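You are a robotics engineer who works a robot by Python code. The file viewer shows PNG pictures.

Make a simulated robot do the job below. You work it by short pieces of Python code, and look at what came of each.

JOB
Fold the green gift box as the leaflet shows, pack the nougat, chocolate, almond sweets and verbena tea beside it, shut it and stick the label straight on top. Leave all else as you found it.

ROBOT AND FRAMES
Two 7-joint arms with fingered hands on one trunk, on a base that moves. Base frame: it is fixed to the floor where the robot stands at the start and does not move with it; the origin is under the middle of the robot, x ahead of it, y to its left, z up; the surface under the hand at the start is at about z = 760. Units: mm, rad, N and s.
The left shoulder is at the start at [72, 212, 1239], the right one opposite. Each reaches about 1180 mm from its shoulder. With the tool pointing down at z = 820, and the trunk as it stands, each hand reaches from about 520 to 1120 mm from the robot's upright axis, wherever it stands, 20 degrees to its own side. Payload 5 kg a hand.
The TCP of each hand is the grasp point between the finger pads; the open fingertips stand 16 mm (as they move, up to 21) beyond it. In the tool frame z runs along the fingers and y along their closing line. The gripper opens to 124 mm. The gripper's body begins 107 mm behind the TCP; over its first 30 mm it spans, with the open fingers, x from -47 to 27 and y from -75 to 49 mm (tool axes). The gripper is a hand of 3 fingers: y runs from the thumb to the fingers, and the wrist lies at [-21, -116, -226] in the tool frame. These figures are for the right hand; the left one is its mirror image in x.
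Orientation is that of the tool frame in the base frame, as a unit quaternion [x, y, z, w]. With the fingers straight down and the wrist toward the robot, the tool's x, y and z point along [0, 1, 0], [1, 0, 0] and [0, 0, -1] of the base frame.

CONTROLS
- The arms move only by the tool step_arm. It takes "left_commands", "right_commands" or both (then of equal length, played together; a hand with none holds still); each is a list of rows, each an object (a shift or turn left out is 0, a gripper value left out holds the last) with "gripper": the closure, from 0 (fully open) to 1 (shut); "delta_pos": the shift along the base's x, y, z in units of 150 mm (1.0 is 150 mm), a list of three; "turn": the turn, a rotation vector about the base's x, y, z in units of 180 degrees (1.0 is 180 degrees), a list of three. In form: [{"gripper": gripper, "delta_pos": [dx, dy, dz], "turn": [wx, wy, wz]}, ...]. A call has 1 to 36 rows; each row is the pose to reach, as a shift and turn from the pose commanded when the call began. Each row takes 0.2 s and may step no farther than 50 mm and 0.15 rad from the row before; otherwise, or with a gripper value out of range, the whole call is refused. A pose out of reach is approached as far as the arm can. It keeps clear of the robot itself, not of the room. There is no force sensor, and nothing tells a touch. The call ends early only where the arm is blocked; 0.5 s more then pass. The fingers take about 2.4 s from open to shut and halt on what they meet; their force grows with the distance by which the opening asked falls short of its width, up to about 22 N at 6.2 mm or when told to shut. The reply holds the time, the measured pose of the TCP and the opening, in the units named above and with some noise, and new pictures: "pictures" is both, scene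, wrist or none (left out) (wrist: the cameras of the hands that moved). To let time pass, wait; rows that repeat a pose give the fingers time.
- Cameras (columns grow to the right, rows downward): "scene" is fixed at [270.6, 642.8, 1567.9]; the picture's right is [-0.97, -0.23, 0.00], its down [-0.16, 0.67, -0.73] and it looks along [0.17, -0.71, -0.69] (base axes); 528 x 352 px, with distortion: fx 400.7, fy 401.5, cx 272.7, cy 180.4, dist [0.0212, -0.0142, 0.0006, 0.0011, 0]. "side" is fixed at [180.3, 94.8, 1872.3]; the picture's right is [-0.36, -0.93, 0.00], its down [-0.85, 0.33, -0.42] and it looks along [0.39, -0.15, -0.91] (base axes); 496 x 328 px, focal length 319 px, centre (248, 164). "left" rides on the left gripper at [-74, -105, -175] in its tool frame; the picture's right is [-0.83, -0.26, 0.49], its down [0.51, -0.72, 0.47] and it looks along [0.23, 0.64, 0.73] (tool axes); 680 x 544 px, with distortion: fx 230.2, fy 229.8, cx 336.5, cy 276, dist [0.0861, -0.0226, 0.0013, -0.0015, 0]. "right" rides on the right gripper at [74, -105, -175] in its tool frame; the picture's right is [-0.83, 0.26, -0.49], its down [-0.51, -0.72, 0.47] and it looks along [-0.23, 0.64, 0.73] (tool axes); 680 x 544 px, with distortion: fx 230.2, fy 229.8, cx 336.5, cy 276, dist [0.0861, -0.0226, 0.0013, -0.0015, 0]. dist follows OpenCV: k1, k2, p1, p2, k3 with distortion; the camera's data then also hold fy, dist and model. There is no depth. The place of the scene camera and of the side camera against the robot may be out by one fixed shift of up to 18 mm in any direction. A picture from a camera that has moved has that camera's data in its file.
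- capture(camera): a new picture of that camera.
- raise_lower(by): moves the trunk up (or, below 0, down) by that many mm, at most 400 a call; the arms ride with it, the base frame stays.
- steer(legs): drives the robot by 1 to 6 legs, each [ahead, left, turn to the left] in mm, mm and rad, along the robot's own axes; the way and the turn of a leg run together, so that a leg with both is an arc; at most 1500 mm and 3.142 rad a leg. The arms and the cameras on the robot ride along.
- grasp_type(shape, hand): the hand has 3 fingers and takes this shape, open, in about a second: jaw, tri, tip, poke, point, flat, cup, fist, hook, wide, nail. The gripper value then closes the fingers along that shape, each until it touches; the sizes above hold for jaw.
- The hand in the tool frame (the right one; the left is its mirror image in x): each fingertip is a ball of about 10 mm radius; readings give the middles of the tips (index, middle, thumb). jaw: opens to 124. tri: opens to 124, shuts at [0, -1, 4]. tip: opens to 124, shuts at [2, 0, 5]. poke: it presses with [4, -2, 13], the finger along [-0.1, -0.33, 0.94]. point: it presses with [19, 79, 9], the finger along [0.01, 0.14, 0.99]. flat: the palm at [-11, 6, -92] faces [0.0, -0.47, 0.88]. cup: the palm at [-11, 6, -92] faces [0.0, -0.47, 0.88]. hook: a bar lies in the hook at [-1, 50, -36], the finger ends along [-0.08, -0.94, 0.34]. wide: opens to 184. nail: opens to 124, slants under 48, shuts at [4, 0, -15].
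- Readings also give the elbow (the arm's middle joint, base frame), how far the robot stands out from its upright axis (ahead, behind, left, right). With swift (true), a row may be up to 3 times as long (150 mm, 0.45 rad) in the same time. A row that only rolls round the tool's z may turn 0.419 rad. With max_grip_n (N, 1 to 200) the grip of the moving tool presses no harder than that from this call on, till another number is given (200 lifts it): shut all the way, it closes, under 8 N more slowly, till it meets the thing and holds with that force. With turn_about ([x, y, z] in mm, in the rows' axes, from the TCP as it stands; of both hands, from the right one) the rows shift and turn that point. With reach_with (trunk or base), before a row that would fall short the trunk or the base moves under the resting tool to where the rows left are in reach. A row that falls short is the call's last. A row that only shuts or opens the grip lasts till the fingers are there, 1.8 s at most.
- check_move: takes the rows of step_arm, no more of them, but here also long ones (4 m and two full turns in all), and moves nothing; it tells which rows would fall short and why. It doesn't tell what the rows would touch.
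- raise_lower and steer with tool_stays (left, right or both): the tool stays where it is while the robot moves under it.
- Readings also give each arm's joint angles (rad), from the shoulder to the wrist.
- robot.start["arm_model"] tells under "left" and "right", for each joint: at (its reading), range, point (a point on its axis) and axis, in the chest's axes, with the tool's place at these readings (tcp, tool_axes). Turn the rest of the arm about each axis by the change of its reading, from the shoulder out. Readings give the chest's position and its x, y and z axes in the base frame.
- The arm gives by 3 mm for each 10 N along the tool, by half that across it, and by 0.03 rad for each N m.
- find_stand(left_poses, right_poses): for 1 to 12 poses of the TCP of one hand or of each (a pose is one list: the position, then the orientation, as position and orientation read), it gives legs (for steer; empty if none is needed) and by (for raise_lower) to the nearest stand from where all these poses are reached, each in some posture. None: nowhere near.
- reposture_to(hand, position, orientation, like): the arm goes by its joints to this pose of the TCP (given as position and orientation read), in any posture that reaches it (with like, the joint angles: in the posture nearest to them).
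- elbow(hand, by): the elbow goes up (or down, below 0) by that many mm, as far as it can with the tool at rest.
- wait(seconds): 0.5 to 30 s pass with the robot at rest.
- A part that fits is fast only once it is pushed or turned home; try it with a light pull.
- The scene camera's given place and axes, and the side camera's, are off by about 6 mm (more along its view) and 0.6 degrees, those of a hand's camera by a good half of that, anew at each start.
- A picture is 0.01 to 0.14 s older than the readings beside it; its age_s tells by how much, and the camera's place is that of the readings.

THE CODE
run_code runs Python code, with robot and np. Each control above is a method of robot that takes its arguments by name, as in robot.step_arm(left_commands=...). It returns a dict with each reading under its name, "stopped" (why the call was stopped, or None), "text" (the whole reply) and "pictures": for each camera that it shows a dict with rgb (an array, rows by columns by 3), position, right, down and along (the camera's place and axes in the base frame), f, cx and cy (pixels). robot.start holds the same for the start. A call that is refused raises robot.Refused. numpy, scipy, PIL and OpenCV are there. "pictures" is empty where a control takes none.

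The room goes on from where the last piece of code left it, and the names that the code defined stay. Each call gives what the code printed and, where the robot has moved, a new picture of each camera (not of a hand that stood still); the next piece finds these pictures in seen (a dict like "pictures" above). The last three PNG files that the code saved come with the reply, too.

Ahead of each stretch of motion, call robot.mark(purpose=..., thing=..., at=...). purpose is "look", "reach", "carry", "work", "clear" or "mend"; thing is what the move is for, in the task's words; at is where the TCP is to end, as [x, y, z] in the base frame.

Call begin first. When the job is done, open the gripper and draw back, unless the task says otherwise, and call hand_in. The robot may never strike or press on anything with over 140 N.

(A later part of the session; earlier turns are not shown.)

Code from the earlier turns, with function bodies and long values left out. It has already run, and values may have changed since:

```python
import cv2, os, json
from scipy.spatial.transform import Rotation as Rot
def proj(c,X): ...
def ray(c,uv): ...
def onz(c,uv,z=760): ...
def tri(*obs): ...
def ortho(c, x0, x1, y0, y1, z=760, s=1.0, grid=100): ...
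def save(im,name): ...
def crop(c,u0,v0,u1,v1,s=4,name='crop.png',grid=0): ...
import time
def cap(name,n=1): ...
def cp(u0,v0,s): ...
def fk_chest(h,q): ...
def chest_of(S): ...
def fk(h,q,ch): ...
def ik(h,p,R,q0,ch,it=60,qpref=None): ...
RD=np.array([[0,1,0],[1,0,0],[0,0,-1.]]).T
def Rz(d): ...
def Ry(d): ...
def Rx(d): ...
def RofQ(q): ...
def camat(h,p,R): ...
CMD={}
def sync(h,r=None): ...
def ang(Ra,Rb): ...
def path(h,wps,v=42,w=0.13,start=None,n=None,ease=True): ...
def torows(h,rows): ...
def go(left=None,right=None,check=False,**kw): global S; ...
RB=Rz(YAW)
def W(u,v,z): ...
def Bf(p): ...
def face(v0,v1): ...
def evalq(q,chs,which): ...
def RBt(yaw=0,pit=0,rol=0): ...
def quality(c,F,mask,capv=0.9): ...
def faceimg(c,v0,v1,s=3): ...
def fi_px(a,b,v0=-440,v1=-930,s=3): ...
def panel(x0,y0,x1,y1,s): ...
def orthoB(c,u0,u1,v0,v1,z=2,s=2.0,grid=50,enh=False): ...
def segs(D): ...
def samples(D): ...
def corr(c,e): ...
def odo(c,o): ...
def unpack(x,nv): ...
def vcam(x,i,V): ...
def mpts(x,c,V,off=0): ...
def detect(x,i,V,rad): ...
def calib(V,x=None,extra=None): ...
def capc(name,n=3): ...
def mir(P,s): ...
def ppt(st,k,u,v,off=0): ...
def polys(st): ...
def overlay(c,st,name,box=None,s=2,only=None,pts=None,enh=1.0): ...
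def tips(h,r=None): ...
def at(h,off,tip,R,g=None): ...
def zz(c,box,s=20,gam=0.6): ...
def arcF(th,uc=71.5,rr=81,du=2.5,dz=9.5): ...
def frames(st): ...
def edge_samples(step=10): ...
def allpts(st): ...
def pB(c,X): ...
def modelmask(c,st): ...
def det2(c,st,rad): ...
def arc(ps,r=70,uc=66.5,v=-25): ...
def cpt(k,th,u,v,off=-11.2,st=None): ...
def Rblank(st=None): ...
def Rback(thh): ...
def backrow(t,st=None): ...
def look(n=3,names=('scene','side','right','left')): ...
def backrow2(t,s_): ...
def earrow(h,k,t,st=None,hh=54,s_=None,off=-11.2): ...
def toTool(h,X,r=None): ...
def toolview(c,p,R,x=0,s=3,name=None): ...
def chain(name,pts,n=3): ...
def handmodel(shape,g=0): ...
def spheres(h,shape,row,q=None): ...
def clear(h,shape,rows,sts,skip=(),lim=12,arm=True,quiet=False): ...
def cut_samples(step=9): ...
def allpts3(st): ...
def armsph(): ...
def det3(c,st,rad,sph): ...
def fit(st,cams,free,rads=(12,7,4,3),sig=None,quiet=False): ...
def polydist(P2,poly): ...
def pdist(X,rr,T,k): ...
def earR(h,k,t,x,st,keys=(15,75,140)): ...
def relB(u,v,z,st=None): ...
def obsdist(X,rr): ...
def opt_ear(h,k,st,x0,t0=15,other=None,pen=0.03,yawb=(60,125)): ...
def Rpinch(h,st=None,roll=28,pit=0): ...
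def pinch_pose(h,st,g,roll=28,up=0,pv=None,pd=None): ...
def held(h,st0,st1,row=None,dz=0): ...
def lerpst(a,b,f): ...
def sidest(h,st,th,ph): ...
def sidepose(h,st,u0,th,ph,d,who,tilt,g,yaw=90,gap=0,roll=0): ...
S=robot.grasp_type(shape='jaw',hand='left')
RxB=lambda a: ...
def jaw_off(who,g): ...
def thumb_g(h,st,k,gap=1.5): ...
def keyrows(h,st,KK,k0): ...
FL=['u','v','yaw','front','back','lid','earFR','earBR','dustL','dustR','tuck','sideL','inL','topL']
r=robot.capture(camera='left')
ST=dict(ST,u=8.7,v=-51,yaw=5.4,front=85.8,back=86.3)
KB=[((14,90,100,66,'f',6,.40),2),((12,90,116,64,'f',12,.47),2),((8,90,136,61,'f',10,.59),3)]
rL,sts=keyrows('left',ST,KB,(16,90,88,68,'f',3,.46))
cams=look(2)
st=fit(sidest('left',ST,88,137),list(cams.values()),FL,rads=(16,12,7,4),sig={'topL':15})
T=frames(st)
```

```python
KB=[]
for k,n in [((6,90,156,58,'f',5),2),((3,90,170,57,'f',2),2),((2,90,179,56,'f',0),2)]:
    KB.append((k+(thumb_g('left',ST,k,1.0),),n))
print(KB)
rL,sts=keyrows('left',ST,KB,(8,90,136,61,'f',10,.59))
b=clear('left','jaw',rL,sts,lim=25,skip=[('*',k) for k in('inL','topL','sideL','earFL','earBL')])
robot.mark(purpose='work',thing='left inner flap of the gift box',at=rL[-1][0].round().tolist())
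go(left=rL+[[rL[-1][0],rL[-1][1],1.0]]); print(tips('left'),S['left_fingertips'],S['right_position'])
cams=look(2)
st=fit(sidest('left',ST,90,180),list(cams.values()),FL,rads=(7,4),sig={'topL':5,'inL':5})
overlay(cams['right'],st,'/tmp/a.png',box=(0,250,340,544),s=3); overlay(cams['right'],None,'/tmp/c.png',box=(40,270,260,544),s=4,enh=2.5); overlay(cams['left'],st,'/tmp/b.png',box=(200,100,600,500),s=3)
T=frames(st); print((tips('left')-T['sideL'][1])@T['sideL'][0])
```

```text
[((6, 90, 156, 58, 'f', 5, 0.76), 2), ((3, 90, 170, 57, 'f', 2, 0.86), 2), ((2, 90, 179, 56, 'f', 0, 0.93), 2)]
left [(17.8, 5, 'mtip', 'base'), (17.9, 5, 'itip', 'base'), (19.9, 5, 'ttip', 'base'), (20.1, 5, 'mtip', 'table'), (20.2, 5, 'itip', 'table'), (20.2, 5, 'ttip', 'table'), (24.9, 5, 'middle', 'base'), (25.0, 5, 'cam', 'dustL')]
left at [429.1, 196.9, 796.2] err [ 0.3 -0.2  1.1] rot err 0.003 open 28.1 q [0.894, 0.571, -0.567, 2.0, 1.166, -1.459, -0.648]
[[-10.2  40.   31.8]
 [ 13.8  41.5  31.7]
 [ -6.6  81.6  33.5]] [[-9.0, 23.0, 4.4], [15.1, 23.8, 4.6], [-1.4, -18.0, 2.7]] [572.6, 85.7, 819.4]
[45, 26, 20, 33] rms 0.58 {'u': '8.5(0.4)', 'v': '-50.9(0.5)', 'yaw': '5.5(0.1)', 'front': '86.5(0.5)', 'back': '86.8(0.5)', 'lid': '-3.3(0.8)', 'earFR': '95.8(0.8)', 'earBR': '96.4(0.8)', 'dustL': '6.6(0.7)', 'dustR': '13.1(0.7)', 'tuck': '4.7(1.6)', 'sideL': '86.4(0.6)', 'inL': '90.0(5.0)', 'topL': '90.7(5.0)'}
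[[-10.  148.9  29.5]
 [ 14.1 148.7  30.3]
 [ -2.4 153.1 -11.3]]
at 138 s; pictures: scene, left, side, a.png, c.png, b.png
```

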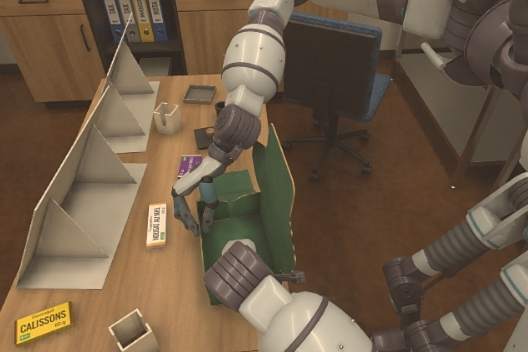

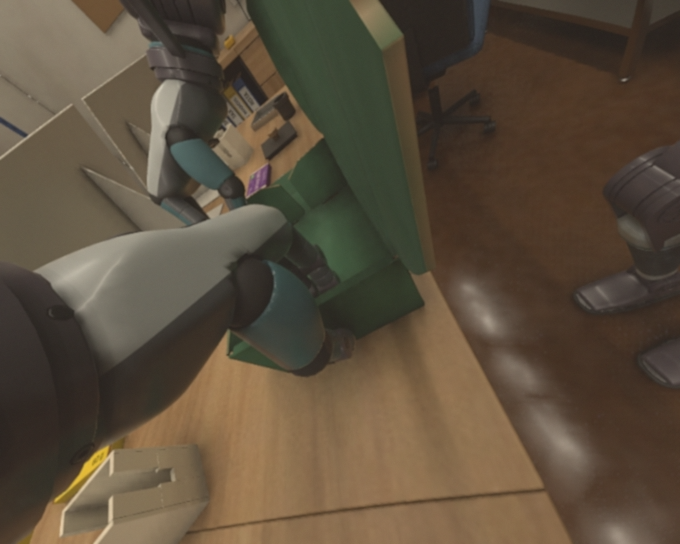

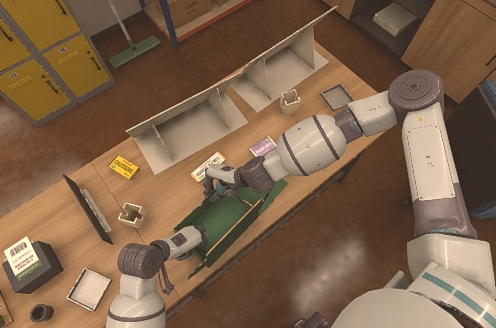

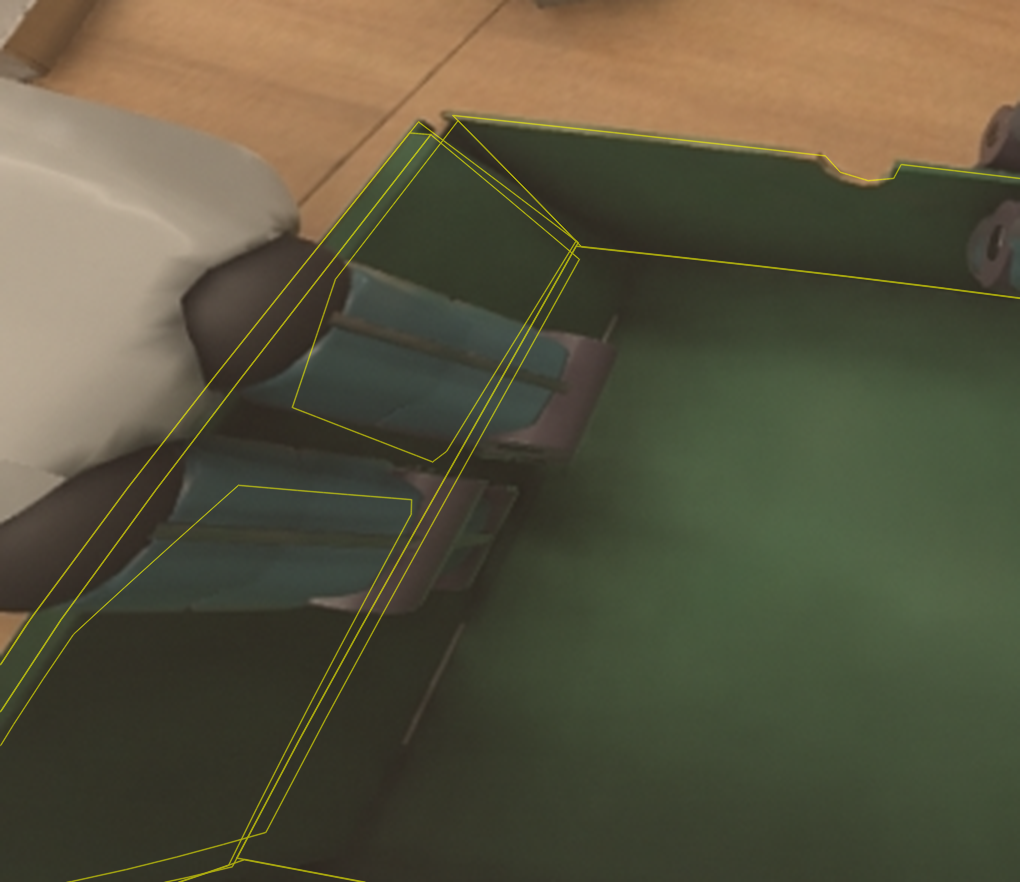

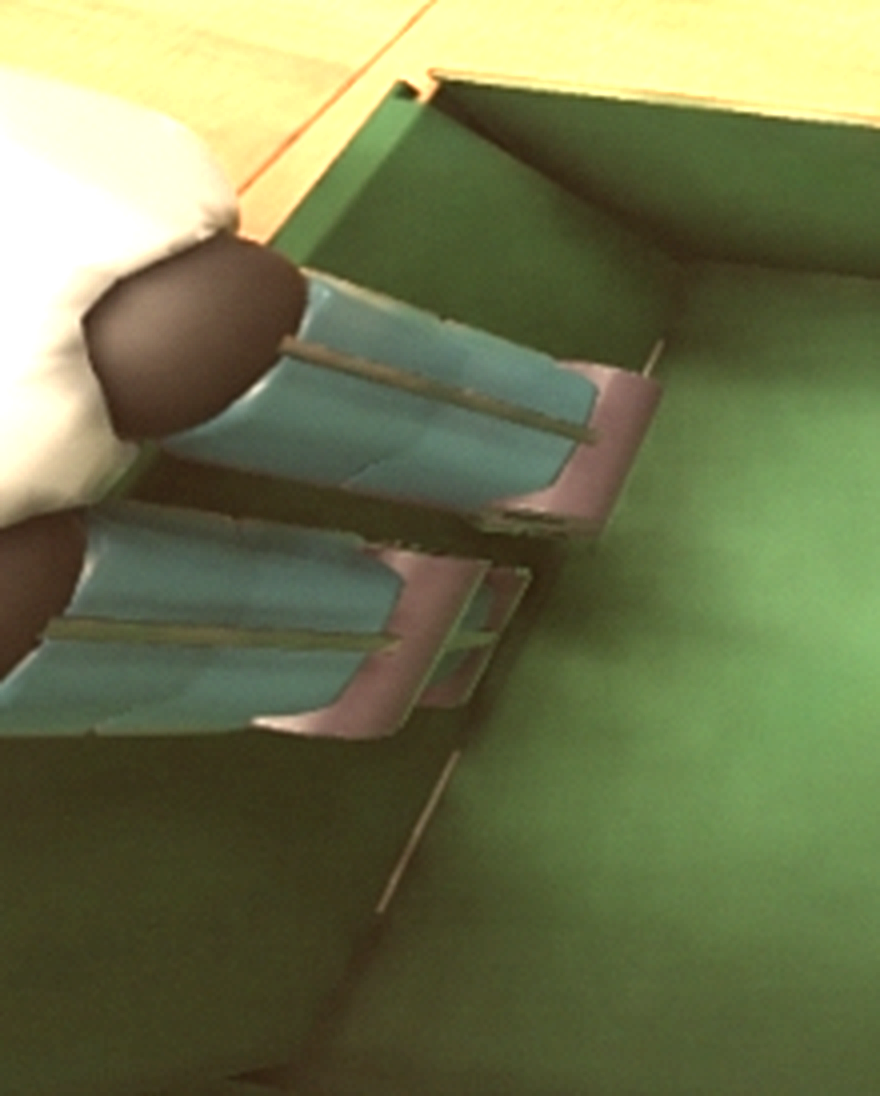

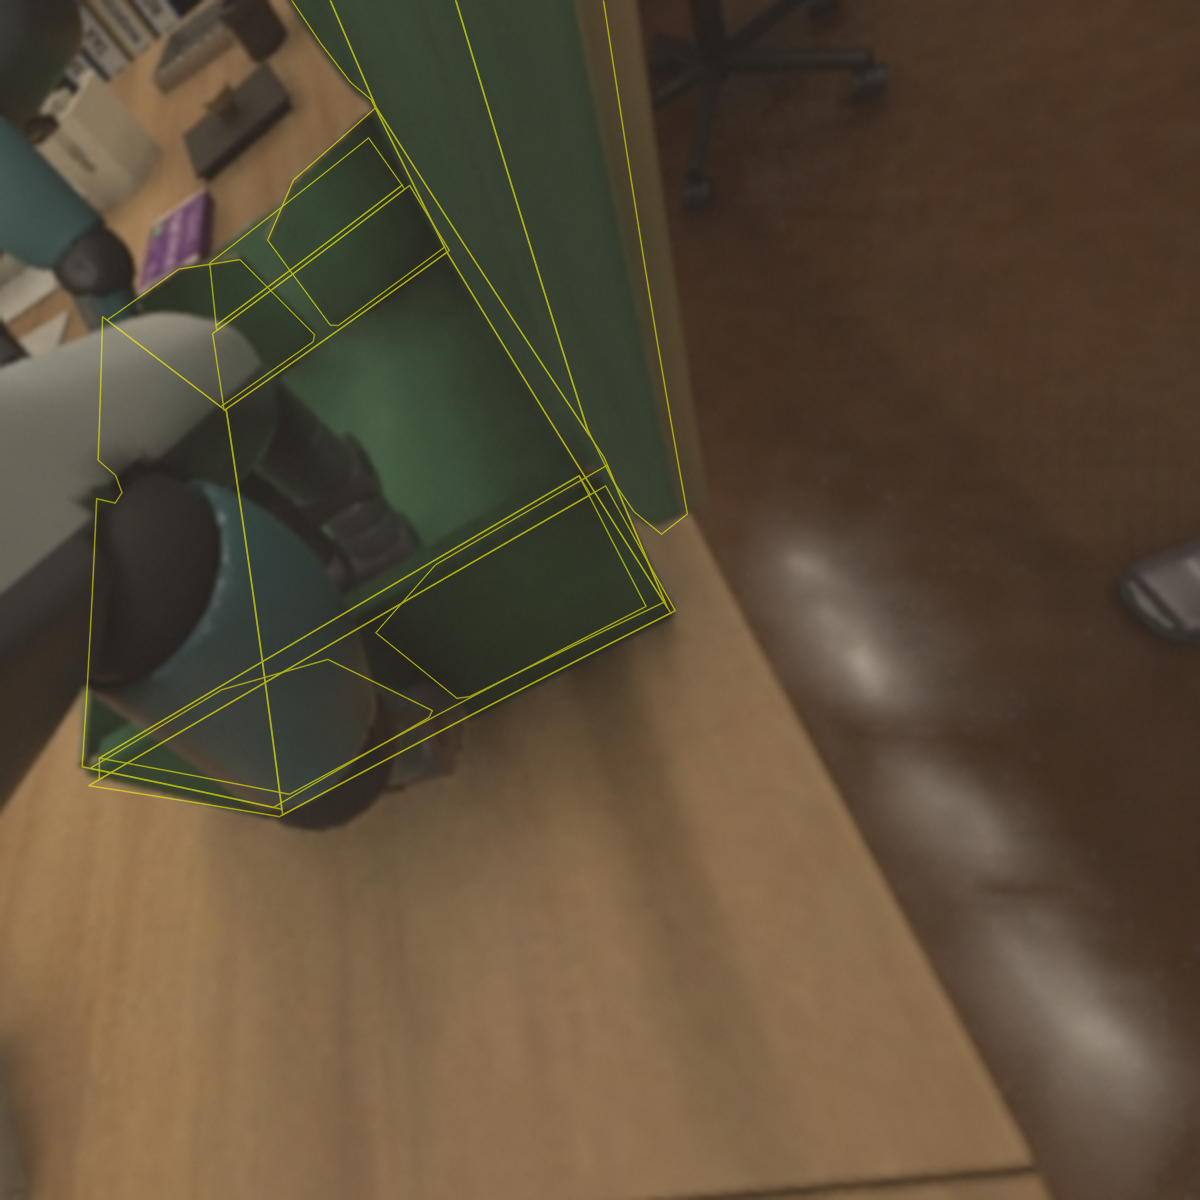

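```python
print(S['text'][:1200])
c=cams['right']
def toBox(P,st): T=frames(st)['base']; return (np.array(P)-T[1])@T[0]
def onzB(c,px,z): return Bf(onz(c,px,760+z))
for z in (2.5,5):
  for px in [(617,315),(603,343),(463,624),(405,743)]:
    print(z,toBox(onzB(c,((px[0]+.5)/3-.5,(px[1]+.5)/3-.5+250),z),ST).round(1))
c6=capc('right',8); overlay(c6,None,'/tmp/c.png',box=(80,330,240,544),s=5,enh=3)
c7=capc('scene',8); overlay(c7,None,'/tmp/d.png',box=(180,180,320,330),s=7,enh=2)
```

```text
time: 137.9
left_position: [429.1, 196.9, 796.2]
left_orientation: [0.976, 0.219, 0.001, 0.001]
left_opening: 28.1
left_shape: jaw
left_fingertips: [[-9.0, 23.0, 4.4], [15.1, 23.8, 4.6], [-1.4, -18.0, 2.7]]
left_joint angles: [0.894, 0.571, -0.567, 2.0, 1.166, -1.459, -0.648]
left_elbow: [6.5, 458.2, 871.4]
right_position: [572.6, 85.7, 819.4]
right_orientation: [0.585, 0.772, 0.117, -0.218]
right_opening: 0.1
right_shape: jaw
right_fingertips: [[9.9, 3.7, 4.3], [-13.8, 7.7, 5.5], [0.2, -12.0, 2.6]]
right_joint angles: [2.044, 0.888, -2.089, 2.046, 0.555, -0.644, 1.967]
right_elbow: [477.2, -455.5, 1219.5]
left joints allow a turn about the tool's z of: [2.793, -2.793]
trunk travel left (down, up): [-433.0, 130.0]
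robot x, y, heading: [-90.4, -60.5, 0.35]
stands out: [735.0, 260.0, 546.0, 653.0]
chest position: [-40.1, -40.9, 1246.9]
chest axes: [[0.8369, 0.2997, -0.4579], [-0.3372, 0.9414, -0.0001], [0.4311, 0.1545, 0.889]]
2.5 [53.  92.4  1.3]
2.5 [43.5 92.5  1.3]
2.5 [-30.2  92.7   1.3]
2.5 [-53.4  92.7   1.3]
5 [52.3 91.   3.8]
5 [42.9 91.1  3.8]
5 [-30.   91.3   3.8]
5 [-53.   91.3   3.8]
at 138 s; pictures: c.png, d.png
```

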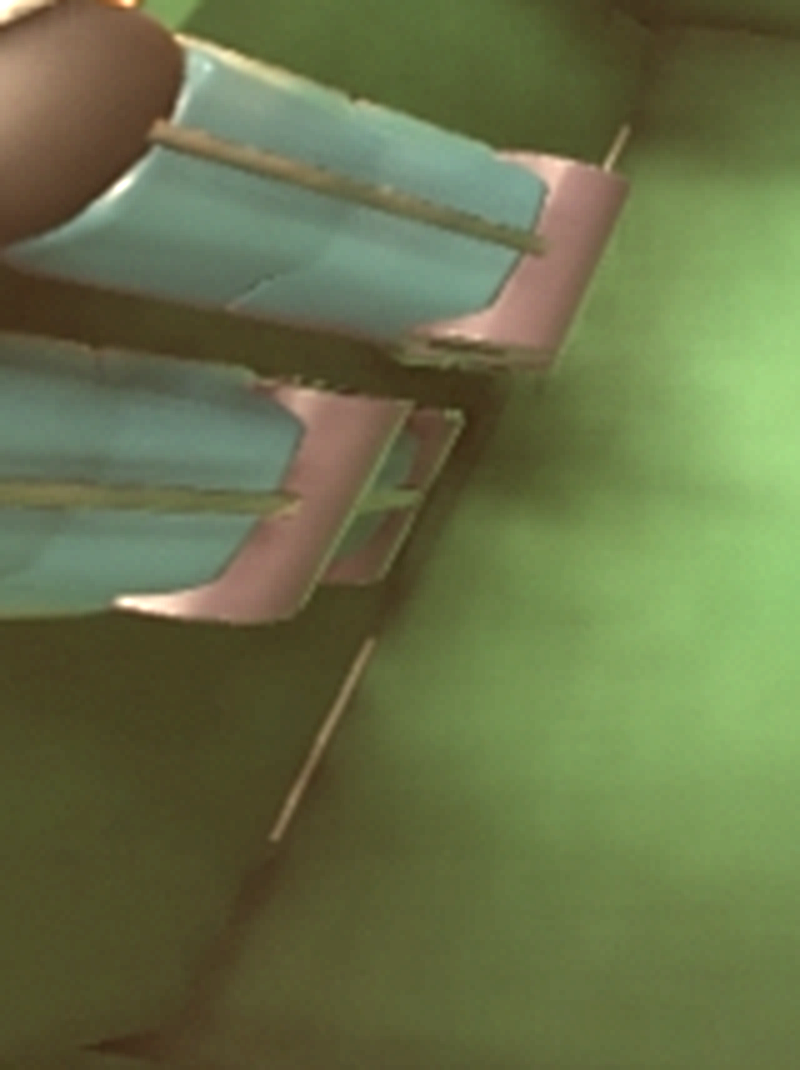

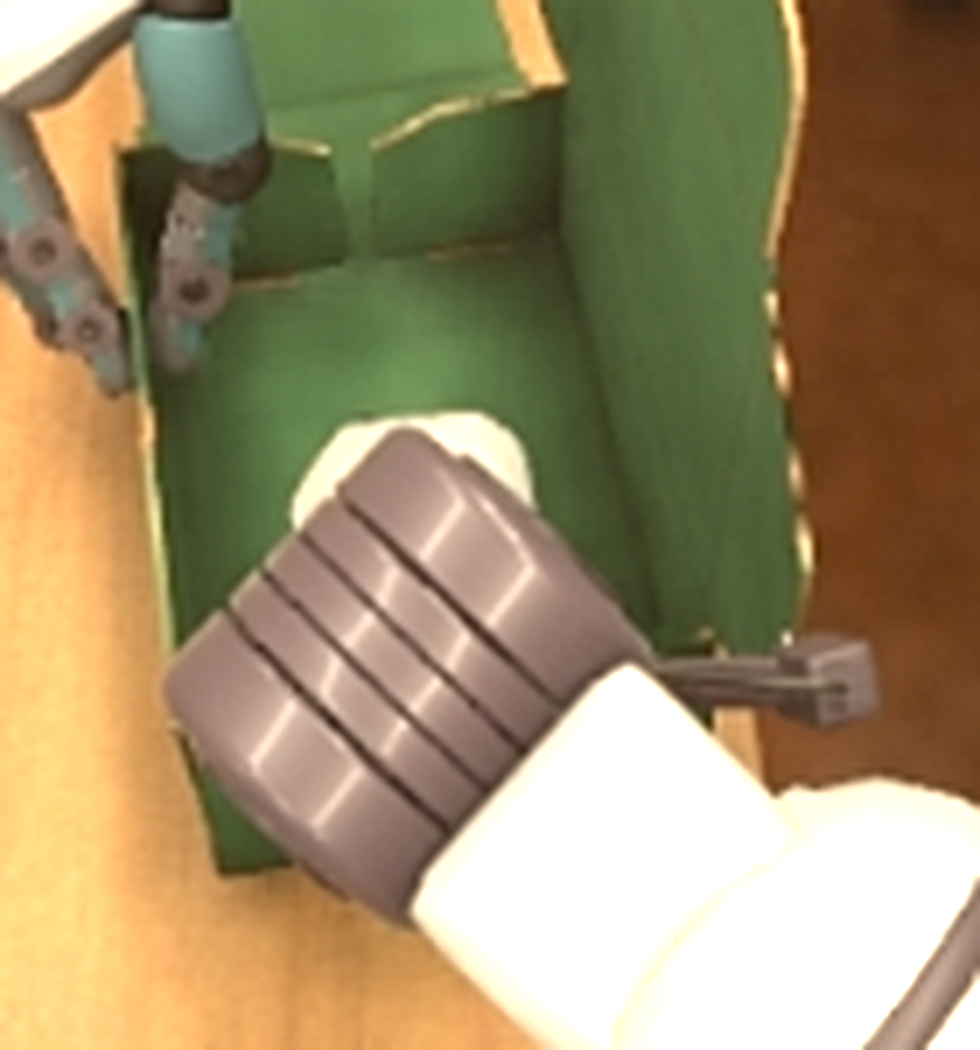

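```python
p,R,g=CMD['left']
th=p+R@np.array([-1.4,-18,2.7])
def tiltabout(row,P,a):   # tilt outward by a degrees about base point P
    p,R,g=row; D=Rot.from_rotvec(np.radians(a)*R[:,0]).as_matrix()
    if (D@R[:,1])[2]<R[2,1] and a>0 or (D@R[:,1])[2]>R[2,1] and a<0: D=D.T
    return [P+D@(p-P),D@R,g]
w=tiltabout(CMD['left'],th,9)
print(Bf(w[0]),Bf(p),w[1][:,1])
rL=path('left',[w],n=2)+[w]*3
go(left=rL); print(tips('left'),S['left_fingertips'],S['right_position'])
time.sleep(1); c6=capc('right',4); overlay(c6,None,'/tmp/c.png',box=(40,270,260,544),s=4,enh=2.5)
```

```text
[-3.7 64.7 37.9] [-3.7 64.1 35.1] [ 0.4 -0.9  0.2]
left at [428.9, 196.4, 798.5] err [ 0.3 -1.3  0.6] rot err 0.008 open 23.3 q [0.822, 0.585, -0.489, 1.993, 1.274, -1.363, -0.744]
[[-10.8  40.8  35.8]
 [ 13.8  42.5  37.8]
 [ -6.2  77.8  34. ]] [[-9.1, 21.2, 5.9], [15.5, 22.1, 4.1], [-0.9, -15.1, 2.3]] [572.9, 85.6, 819.5]
at 140 s; pictures: scene, left, side, c.png
```

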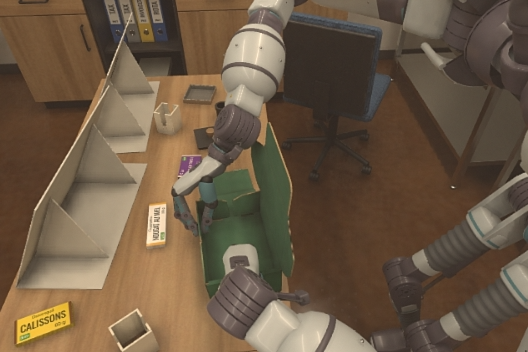

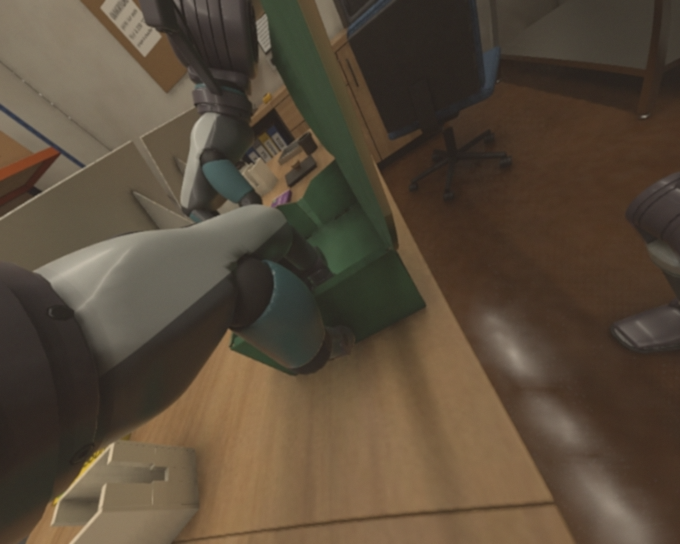

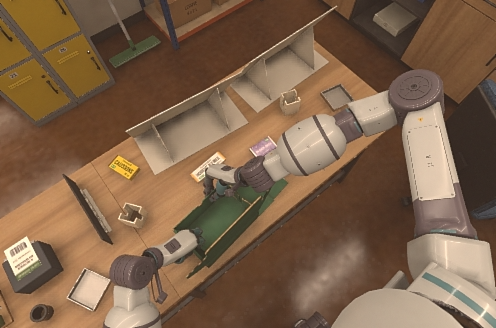

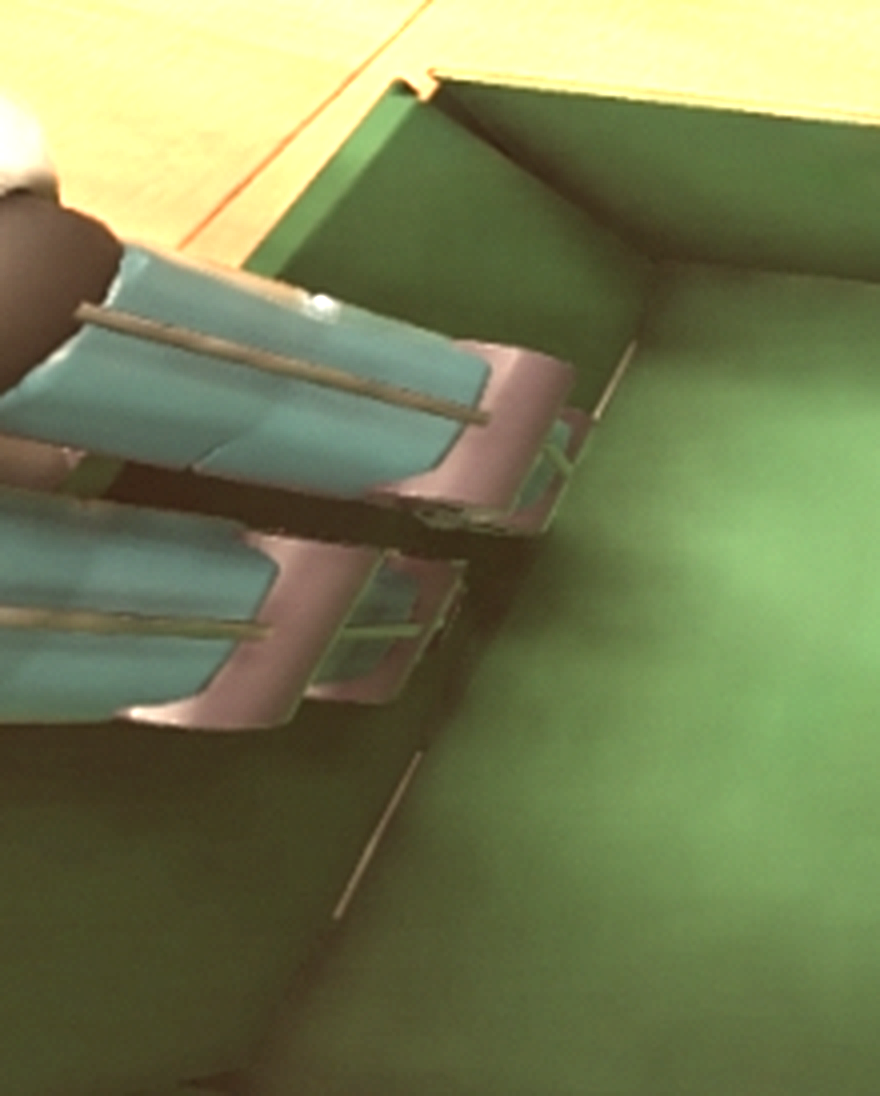

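```python
def tabv(c,st,side=1,u=-41):
    vs=np.arange(80,122,0.25); out=[]
    im=c['rgb'].astype(np.float32)
    for v in vs:
        P=np.array([ppt(st,'base',uu,side*v,1.5) for uu in np.linspace(u-8,u+8,17)]); uv=pB(c,P).astype(np.float32)
        a=cv2.remap(im,uv[:,:1].copy(),uv[:,1:].copy(),cv2.INTER_CUBIC).reshape(-1,3).mean(0); out.append(a[0]+a[2]-1.3*a[1])
    out=np.array(out); return float(vs[out.argmax()]),round(float(out.max()-np.median(out)),1)
print(tabv(cams['right'],ST),tabv(c6,ST),tabv(c6,ST,u=41))
S=robot.wait(seconds=1.0); print(S['left_opening'],S['left_fingertips'],S['left_position'],tips('left'))
c6=capc('right',4); print(tabv(c6,ST),tabv(c6,ST,u=41)); overlay(c6,None,'/tmp/c.png',box=(40,270,260,544),s=4,enh=2.5)
```

```text
(93.0, 15.7) (98.25, 15.5) (121.75, 30.1)
22.5 [[-9.3, 19.8, 4.3], [14.6, 20.1, 3.1], [-1.1, -15.2, 2.1]] [428.3, 197.9, 799.3] [[-11.2  44.   38.1]
 [ 12.6  46.2  39.3]
 [ -6.4  79.5  34.9]]
(100.5, 13.3) (121.75, 28.1)
at 141 s; pictures: scene, side, c.png
```

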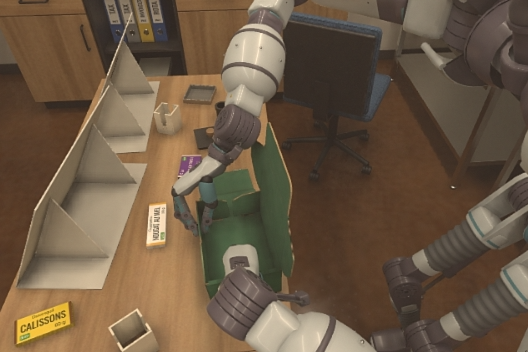

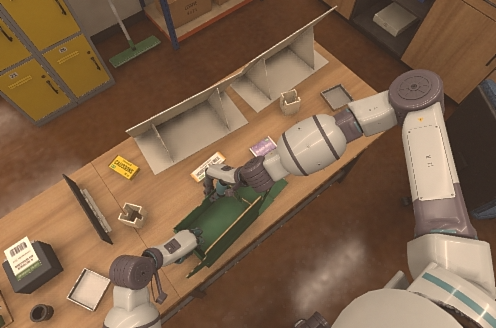

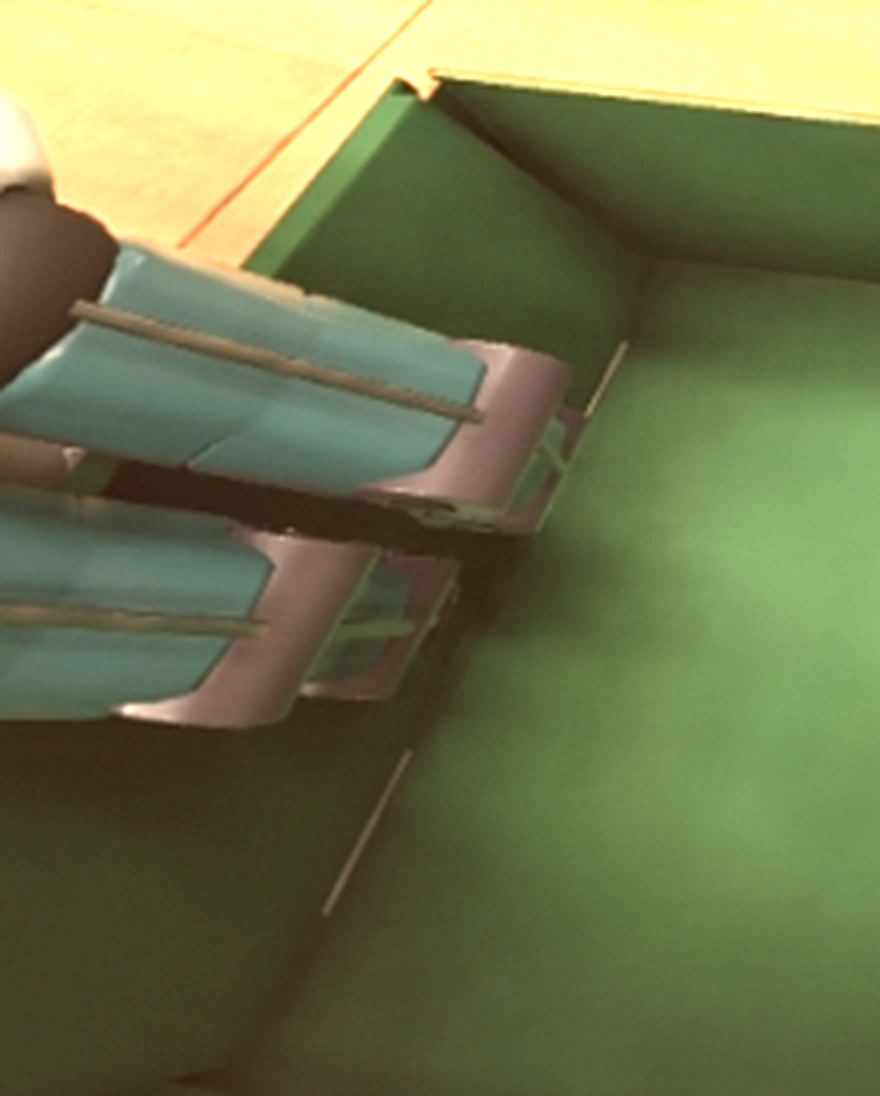

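```python
p,R,g=CMD['left']
th=p+R@np.array([-1.1,-15,2.2])
w=tiltabout(CMD['left'],th,4); w[0]=w[0]+RB@Rz(5.4)@np.array([0,4.,0])
rL=path('left',[w],n=2)+[w]*3
go(left=rL); print(tips('left'),S['left_fingertips'],S['right_position'])
time.sleep(1); c6=capc('right',4); print(tabv(c6,ST)); overlay(c6,None,'/tmp/c.png',box=(40,270,260,544),s=4,enh=2.5)
```

```text
left at [427.3, 200.2, 798.5] err [ 0.6 -1.4 -0.4] rot err 0.007 open 17.6 q [0.784, 0.592, -0.447, 1.983, 1.337, -1.321, -0.799]
[[-10.9  47.1  37.4]
 [ 13.3  47.8  37.9]
 [ -6.6  78.9  33.3]] [[-8.8, 18.9, 5.4], [15.3, 20.7, 5.3], [-1.4, -12.4, 2.5]] [573.5, 86.1, 820.6]
(104.25, 18.3)
at 143 s; pictures: scene, left, side, c.png
```

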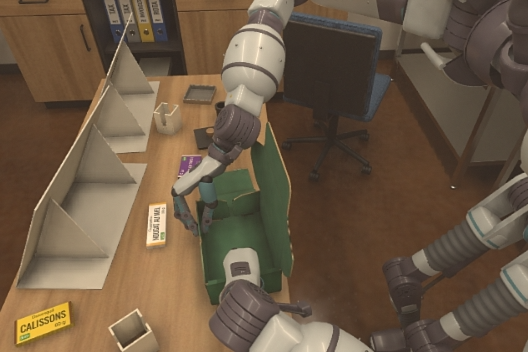

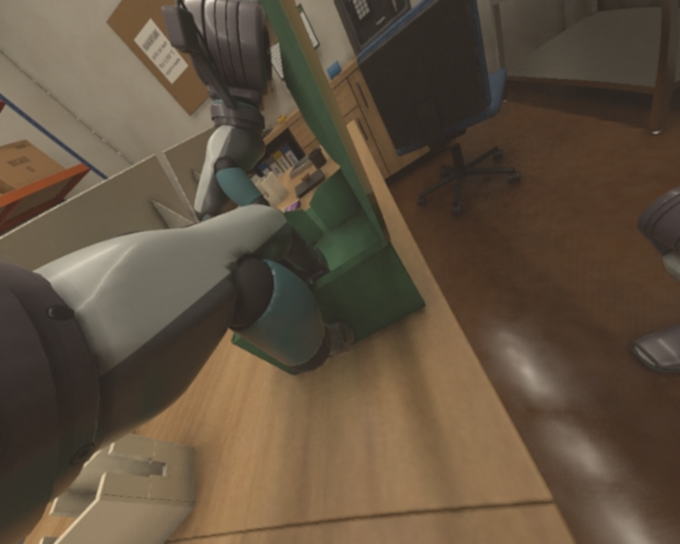

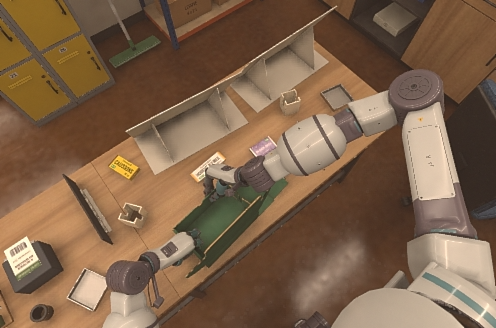

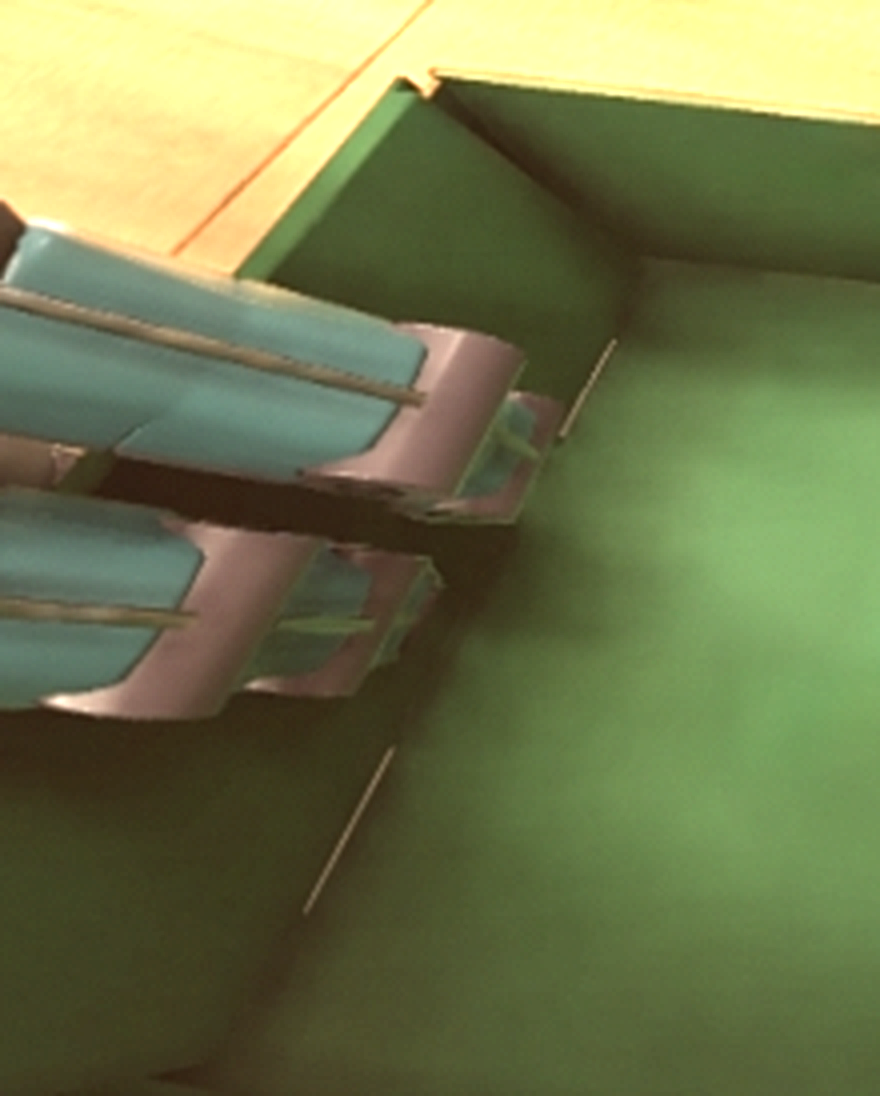

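```python
p,R,g=CMD['left']
w=[p+RB@Rz(5.4)@np.array([0,5.,0]),R,g]
rL=path('left',[w],n=2)+[w]*2
go(left=rL); print(tips('left'),S['left_fingertips'],S['right_position'])
time.sleep(1); c6=capc('right',4); print(tabv(c6,ST)); overlay(c6,None,'/tmp/c.png',box=(40,270,260,544),s=4,enh=2.5)
```

```text
left at [425.4, 204.7, 800.3] err [ 0.8 -1.4  1.4] rot err 0.002 open 17.1 q [0.78, 0.599, -0.44, 1.979, 1.353, -1.323, -0.813]
[[-11.3  52.   39.3]
 [ 12.9  52.5  39.8]
 [ -6.1  83.4  36. ]] [[-8.8, 18.9, 5.4], [15.3, 20.7, 5.3], [-0.7, -11.8, 1.7]] [572.0, 85.5, 819.7]
(110.25, 13.7)
at 143 s; pictures: scene, left, side, c.png
```

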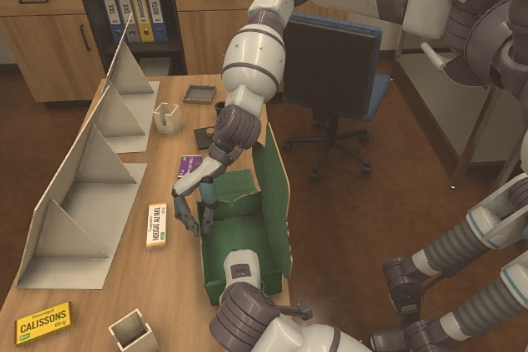

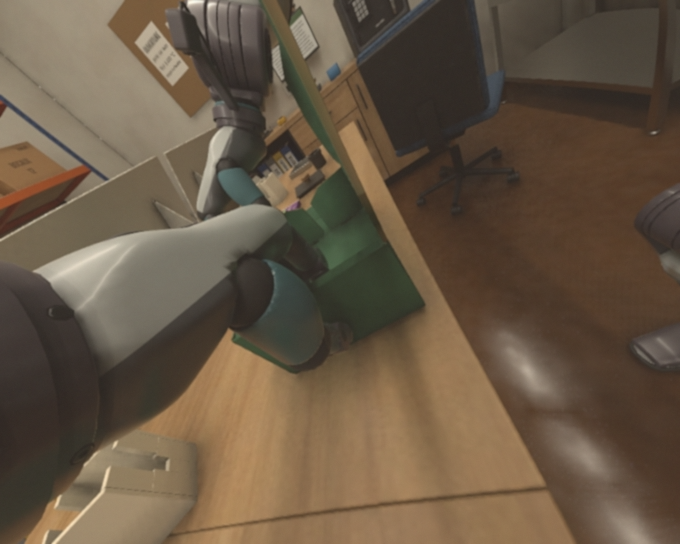

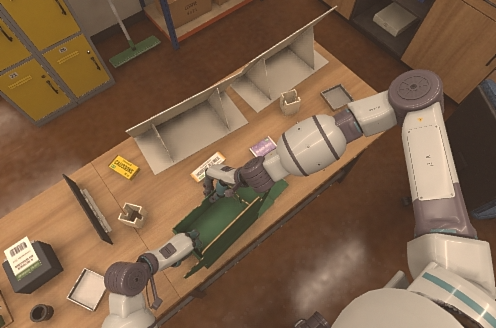

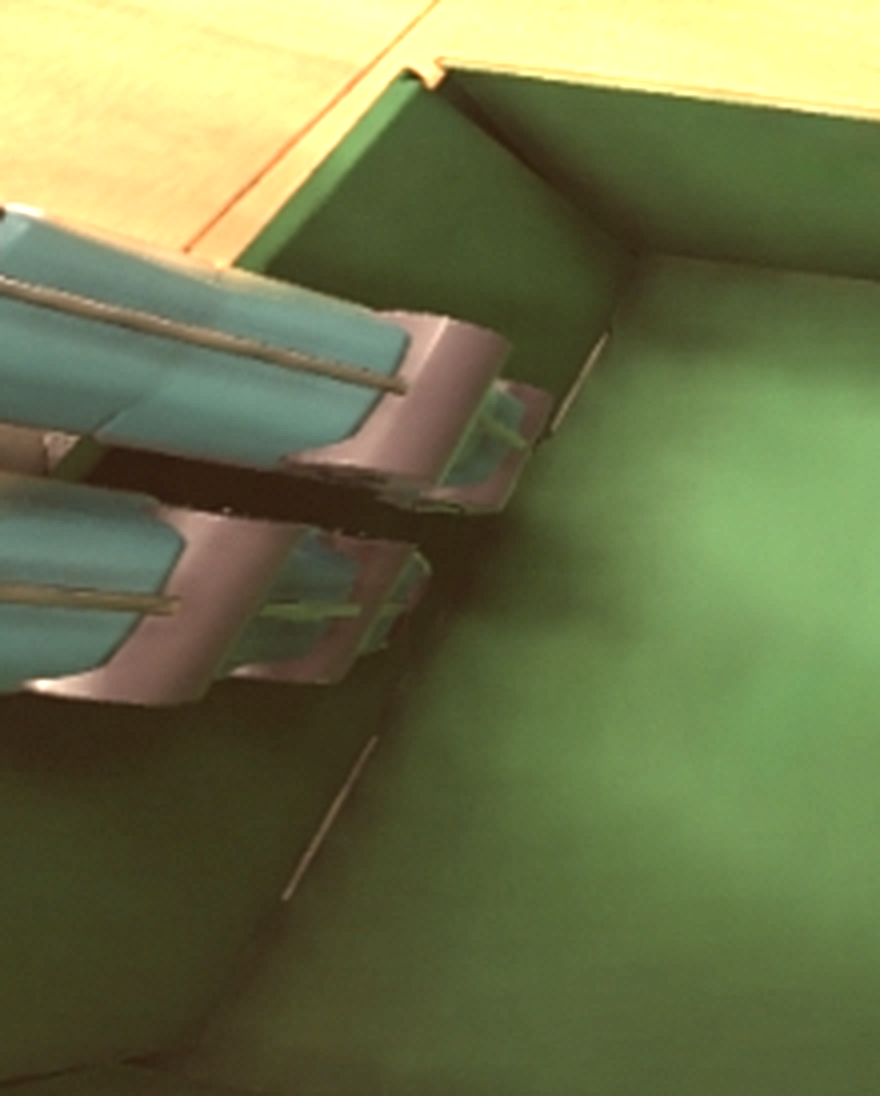

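```python
cams=look(3)
F2=['u','v','yaw','front','back','lid','earFR','earBR','dustL','dustR','tuck','sideL']
st=fit(sidest('left',dict(ST,v=-48,yaw=4.5),88,176),list(cams.values()),F2,rads=(12,7,4)); st=fit(st,list(cams.values()),F2+['z','roll','pitch'],rads=(4,3))
print(tabv(cams['right'],st)); print([toBox(t,st).round(1) for t in tips('left')])
P=[ppt(st,'base',u,v,1.15) for u in(-53,-29,29,53) for v in(112.6,)]
overlay(cams['right'],st,'/tmp/a.png',box=(40,270,260,544),s=4,enh=2.5,pts=P,only=['base','front','back','sideL']); overlay(cams['left'],st,'/tmp/b.png',box=(200,150,500,450),s=4,enh=1.8)
```

```text
[75, 27, 22, 28] rms 0.74 {'u': '7.2(0.3)', 'v': '-50.8(0.5)', 'yaw': '4.5(0.1)', 'front': '84.2(0.4)', 'back': '87.0(0.7)', 'lid': '-0.8(1.1)', 'earFR': '97.8(0.8)', 'earBR': '96.2(0.8)', 'dustL': '4.2(1.0)', 'dustR': '13.2(0.8)', 'tuck': '4.6(3.4)', 'sideL': '85.3(0.6)'}
[74, 25, 21, 27] rms 0.55 {'u': '6.2(0.4)', 'v': '-47.6(0.7)', 'yaw': '4.6(0.1)', 'front': '84.8(0.4)', 'back': '87.6(0.8)', 'lid': '-3.0(1.2)', 'earFR': '94.7(0.9)', 'earBR': '94.2(0.8)', 'dustL': '4.6(1.0)', 'dustR': '11.6(0.9)', 'tuck': '3.4(1.4)', 'sideL': '87.9(1.2)', 'z': '1.8(0.8)', 'roll': '-0.5(0.2)', 'pitch': '-1.4(0.4)'}
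(104.75, 14.1)
[array([-10.3, 100.4,  37. ]), array([13.8, 98.9, 38. ]), array([ -2.5, 131.2,  34.1])]
at 143 s; pictures: a.png, b.png
```

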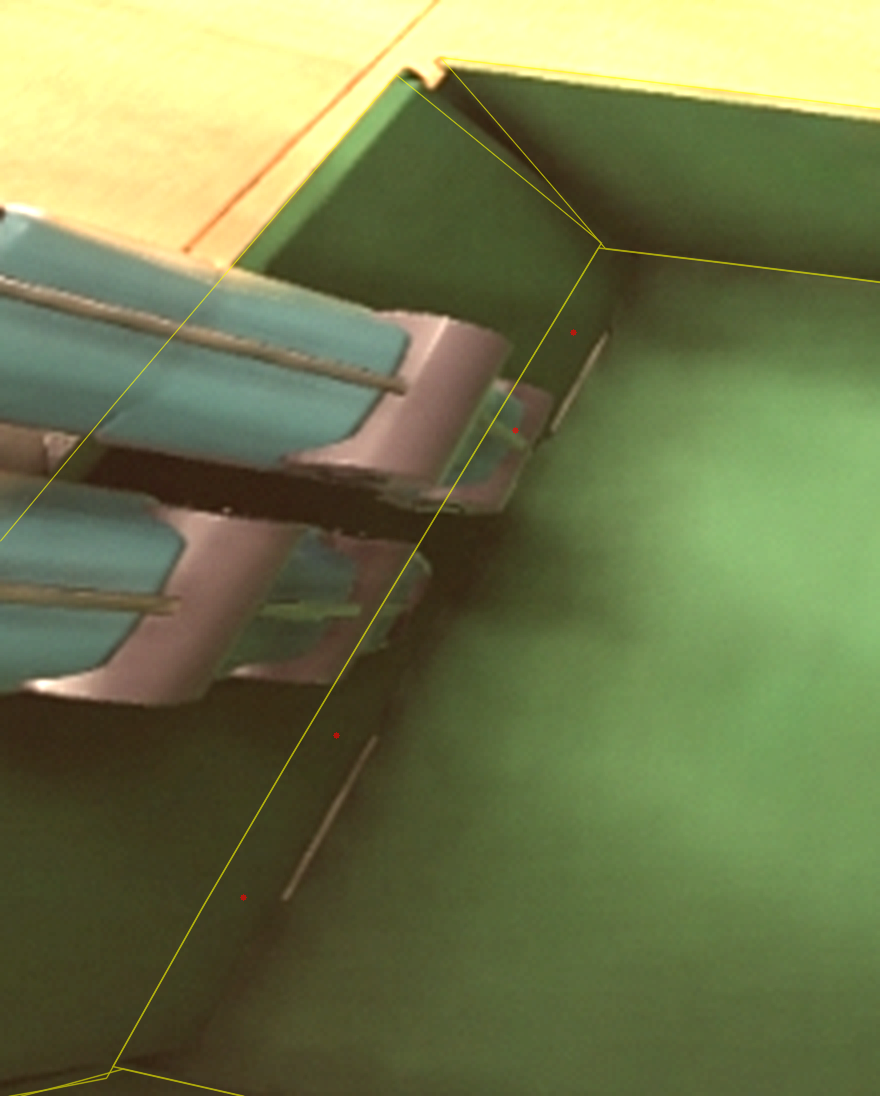

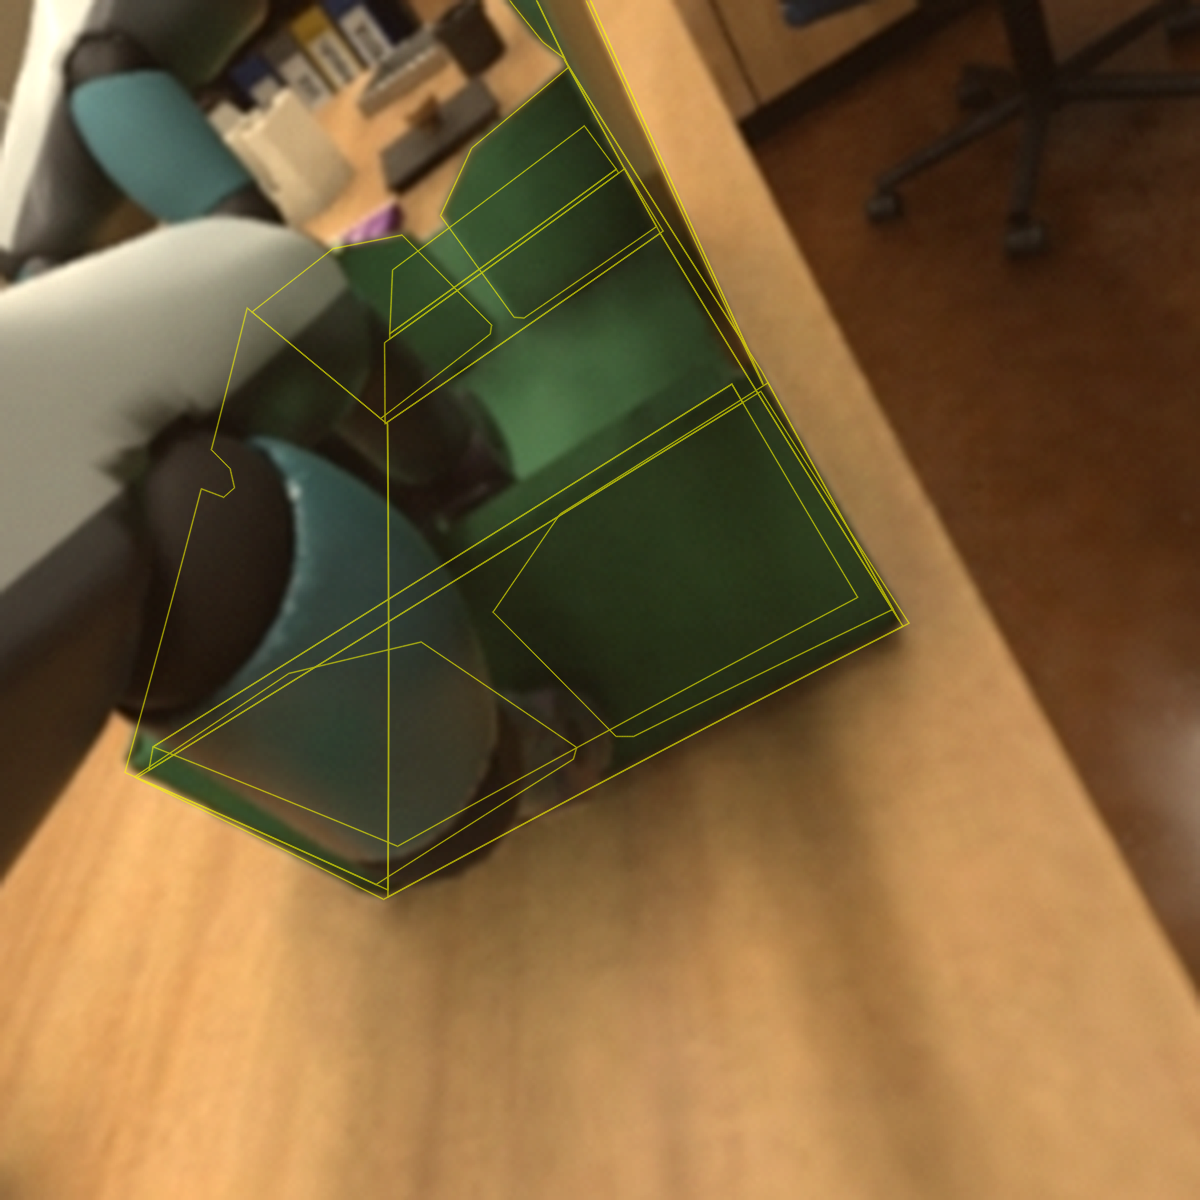

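```python
ST=dict(st,u=6.6,v=-48.5,yaw=4.6,z=0,pitch=0,roll=0,front=85,back=87,earFL=90,earBL=90)
Rs=RB@Rz(ST['yaw'])@Rz(-90)@Ry(-2)@RD
w=[W(*relB(-3,117.5,21.5)),Rs,0.78]
p,R,g=CMD['left']; print(toBox(Bf(p),ST))
w0=[p+RB@Rz(4.6)@np.array([0,-4.,0]),R,0.8]
rL=[w0]+path('left',[w],start=w0,n=3)+[[w[0],w[1],1.0]]*3
b=clear('left','jaw',rL[3:4],sidest('left',ST,88,171),lim=16)
robot.mark(purpose='work',thing='left inner flap of the gift box, tabs into the slots',at=w[0].round().tolist())
go(left=rL); print([toBox(t,ST).round(1) for t in tips('left')],S['left_fingertips'],S['right_position'])
cams=look(3); st=fit(sidest('left',ST,88,176),list(cams.values()),F2,rads=(7,4,3)); print(tabv(cams['right'],st))
P=[ppt(st,'base',u,v,1.15) for u in(-53,-29,29,53) for v in(112.6,)]
overlay(cams['right'],st,'/tmp/a.png',box=(40,270,260,544),s=4,enh=2.5,pts=P,only=['base','front','back','sideL'])
```

```text
[ -1.4 123.   37.7]
left [(-1.2, 0, 'itip', 'inL'), (-1.1, 0, 'mtip', 'inL'), (1.5, 0, 'middle', 'inL'), (5.0, 0, 'mtip', 'base'), (5.2, 0, 'itip', 'base'), (6.1, 0, 'ttip', 'table'), (6.5, 0, 'index', 'inL'), (7.3, 0, 'mtip', 'table'), (7.5, 0, 'itip', 'table'), (9.1, 0, 'ttip', 'sideL'), (11.7, 0, 'ttip', 'earBL'), (12.2, 0, 'middle', 'base'), (12.4, 0, 'thumb', 'sideL'), (12.9, 0, 'itip', 'earBL'), (13.0, 0, 'ttip', 'earFL'), (13.2, 0, 'mtip', 'earFL'), (14.3, 0, 'middle', 'earFL'), (14.5, 0, 'middle', 'table'), (14.8, 0, 'ttip', 'base'), (15.5, 0, 'itip', 'sideL'), (15.6, 0, 'thumb', 'earBL'), (15.7, 0, 'mtip', 'sideL')]
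left at [425.2, 201.0, 782.2] err [-0.2  0.6  0.7] rot err 0.002 open 11.3 q [0.86, 0.588, -0.555, 1.984, 1.199, -1.417, -0.71]
[array([-11.3, 105.2,  17. ]), array([ 11.5, 104.5,  18.4]), array([ -3.5, 129.3,  18.9])] [[-8.4, 12.7, 4.5], [14.4, 13.5, 3.2], [-0.6, -11.3, 1.7]] [573.4, 83.6, 820.4]
[68, 26, 20, 31] rms 0.58 {'u': '6.9(0.3)', 'v': '-51.5(0.5)', 'yaw': '5.1(0.1)', 'front': '83.9(0.4)', 'back': '87.4(0.5)', 'lid': '-3.1(0.8)', 'earFR': '96.0(0.8)', 'earBR': '95.9(0.8)', 'dustL': '5.8(0.6)', 'dustR': '13.0(0.7)', 'tuck': '4.3(1.0)', 'sideL': '87.8(0.6)'}
(116.25, 6.1)
at 146 s; pictures: scene, left, side, a.png
```

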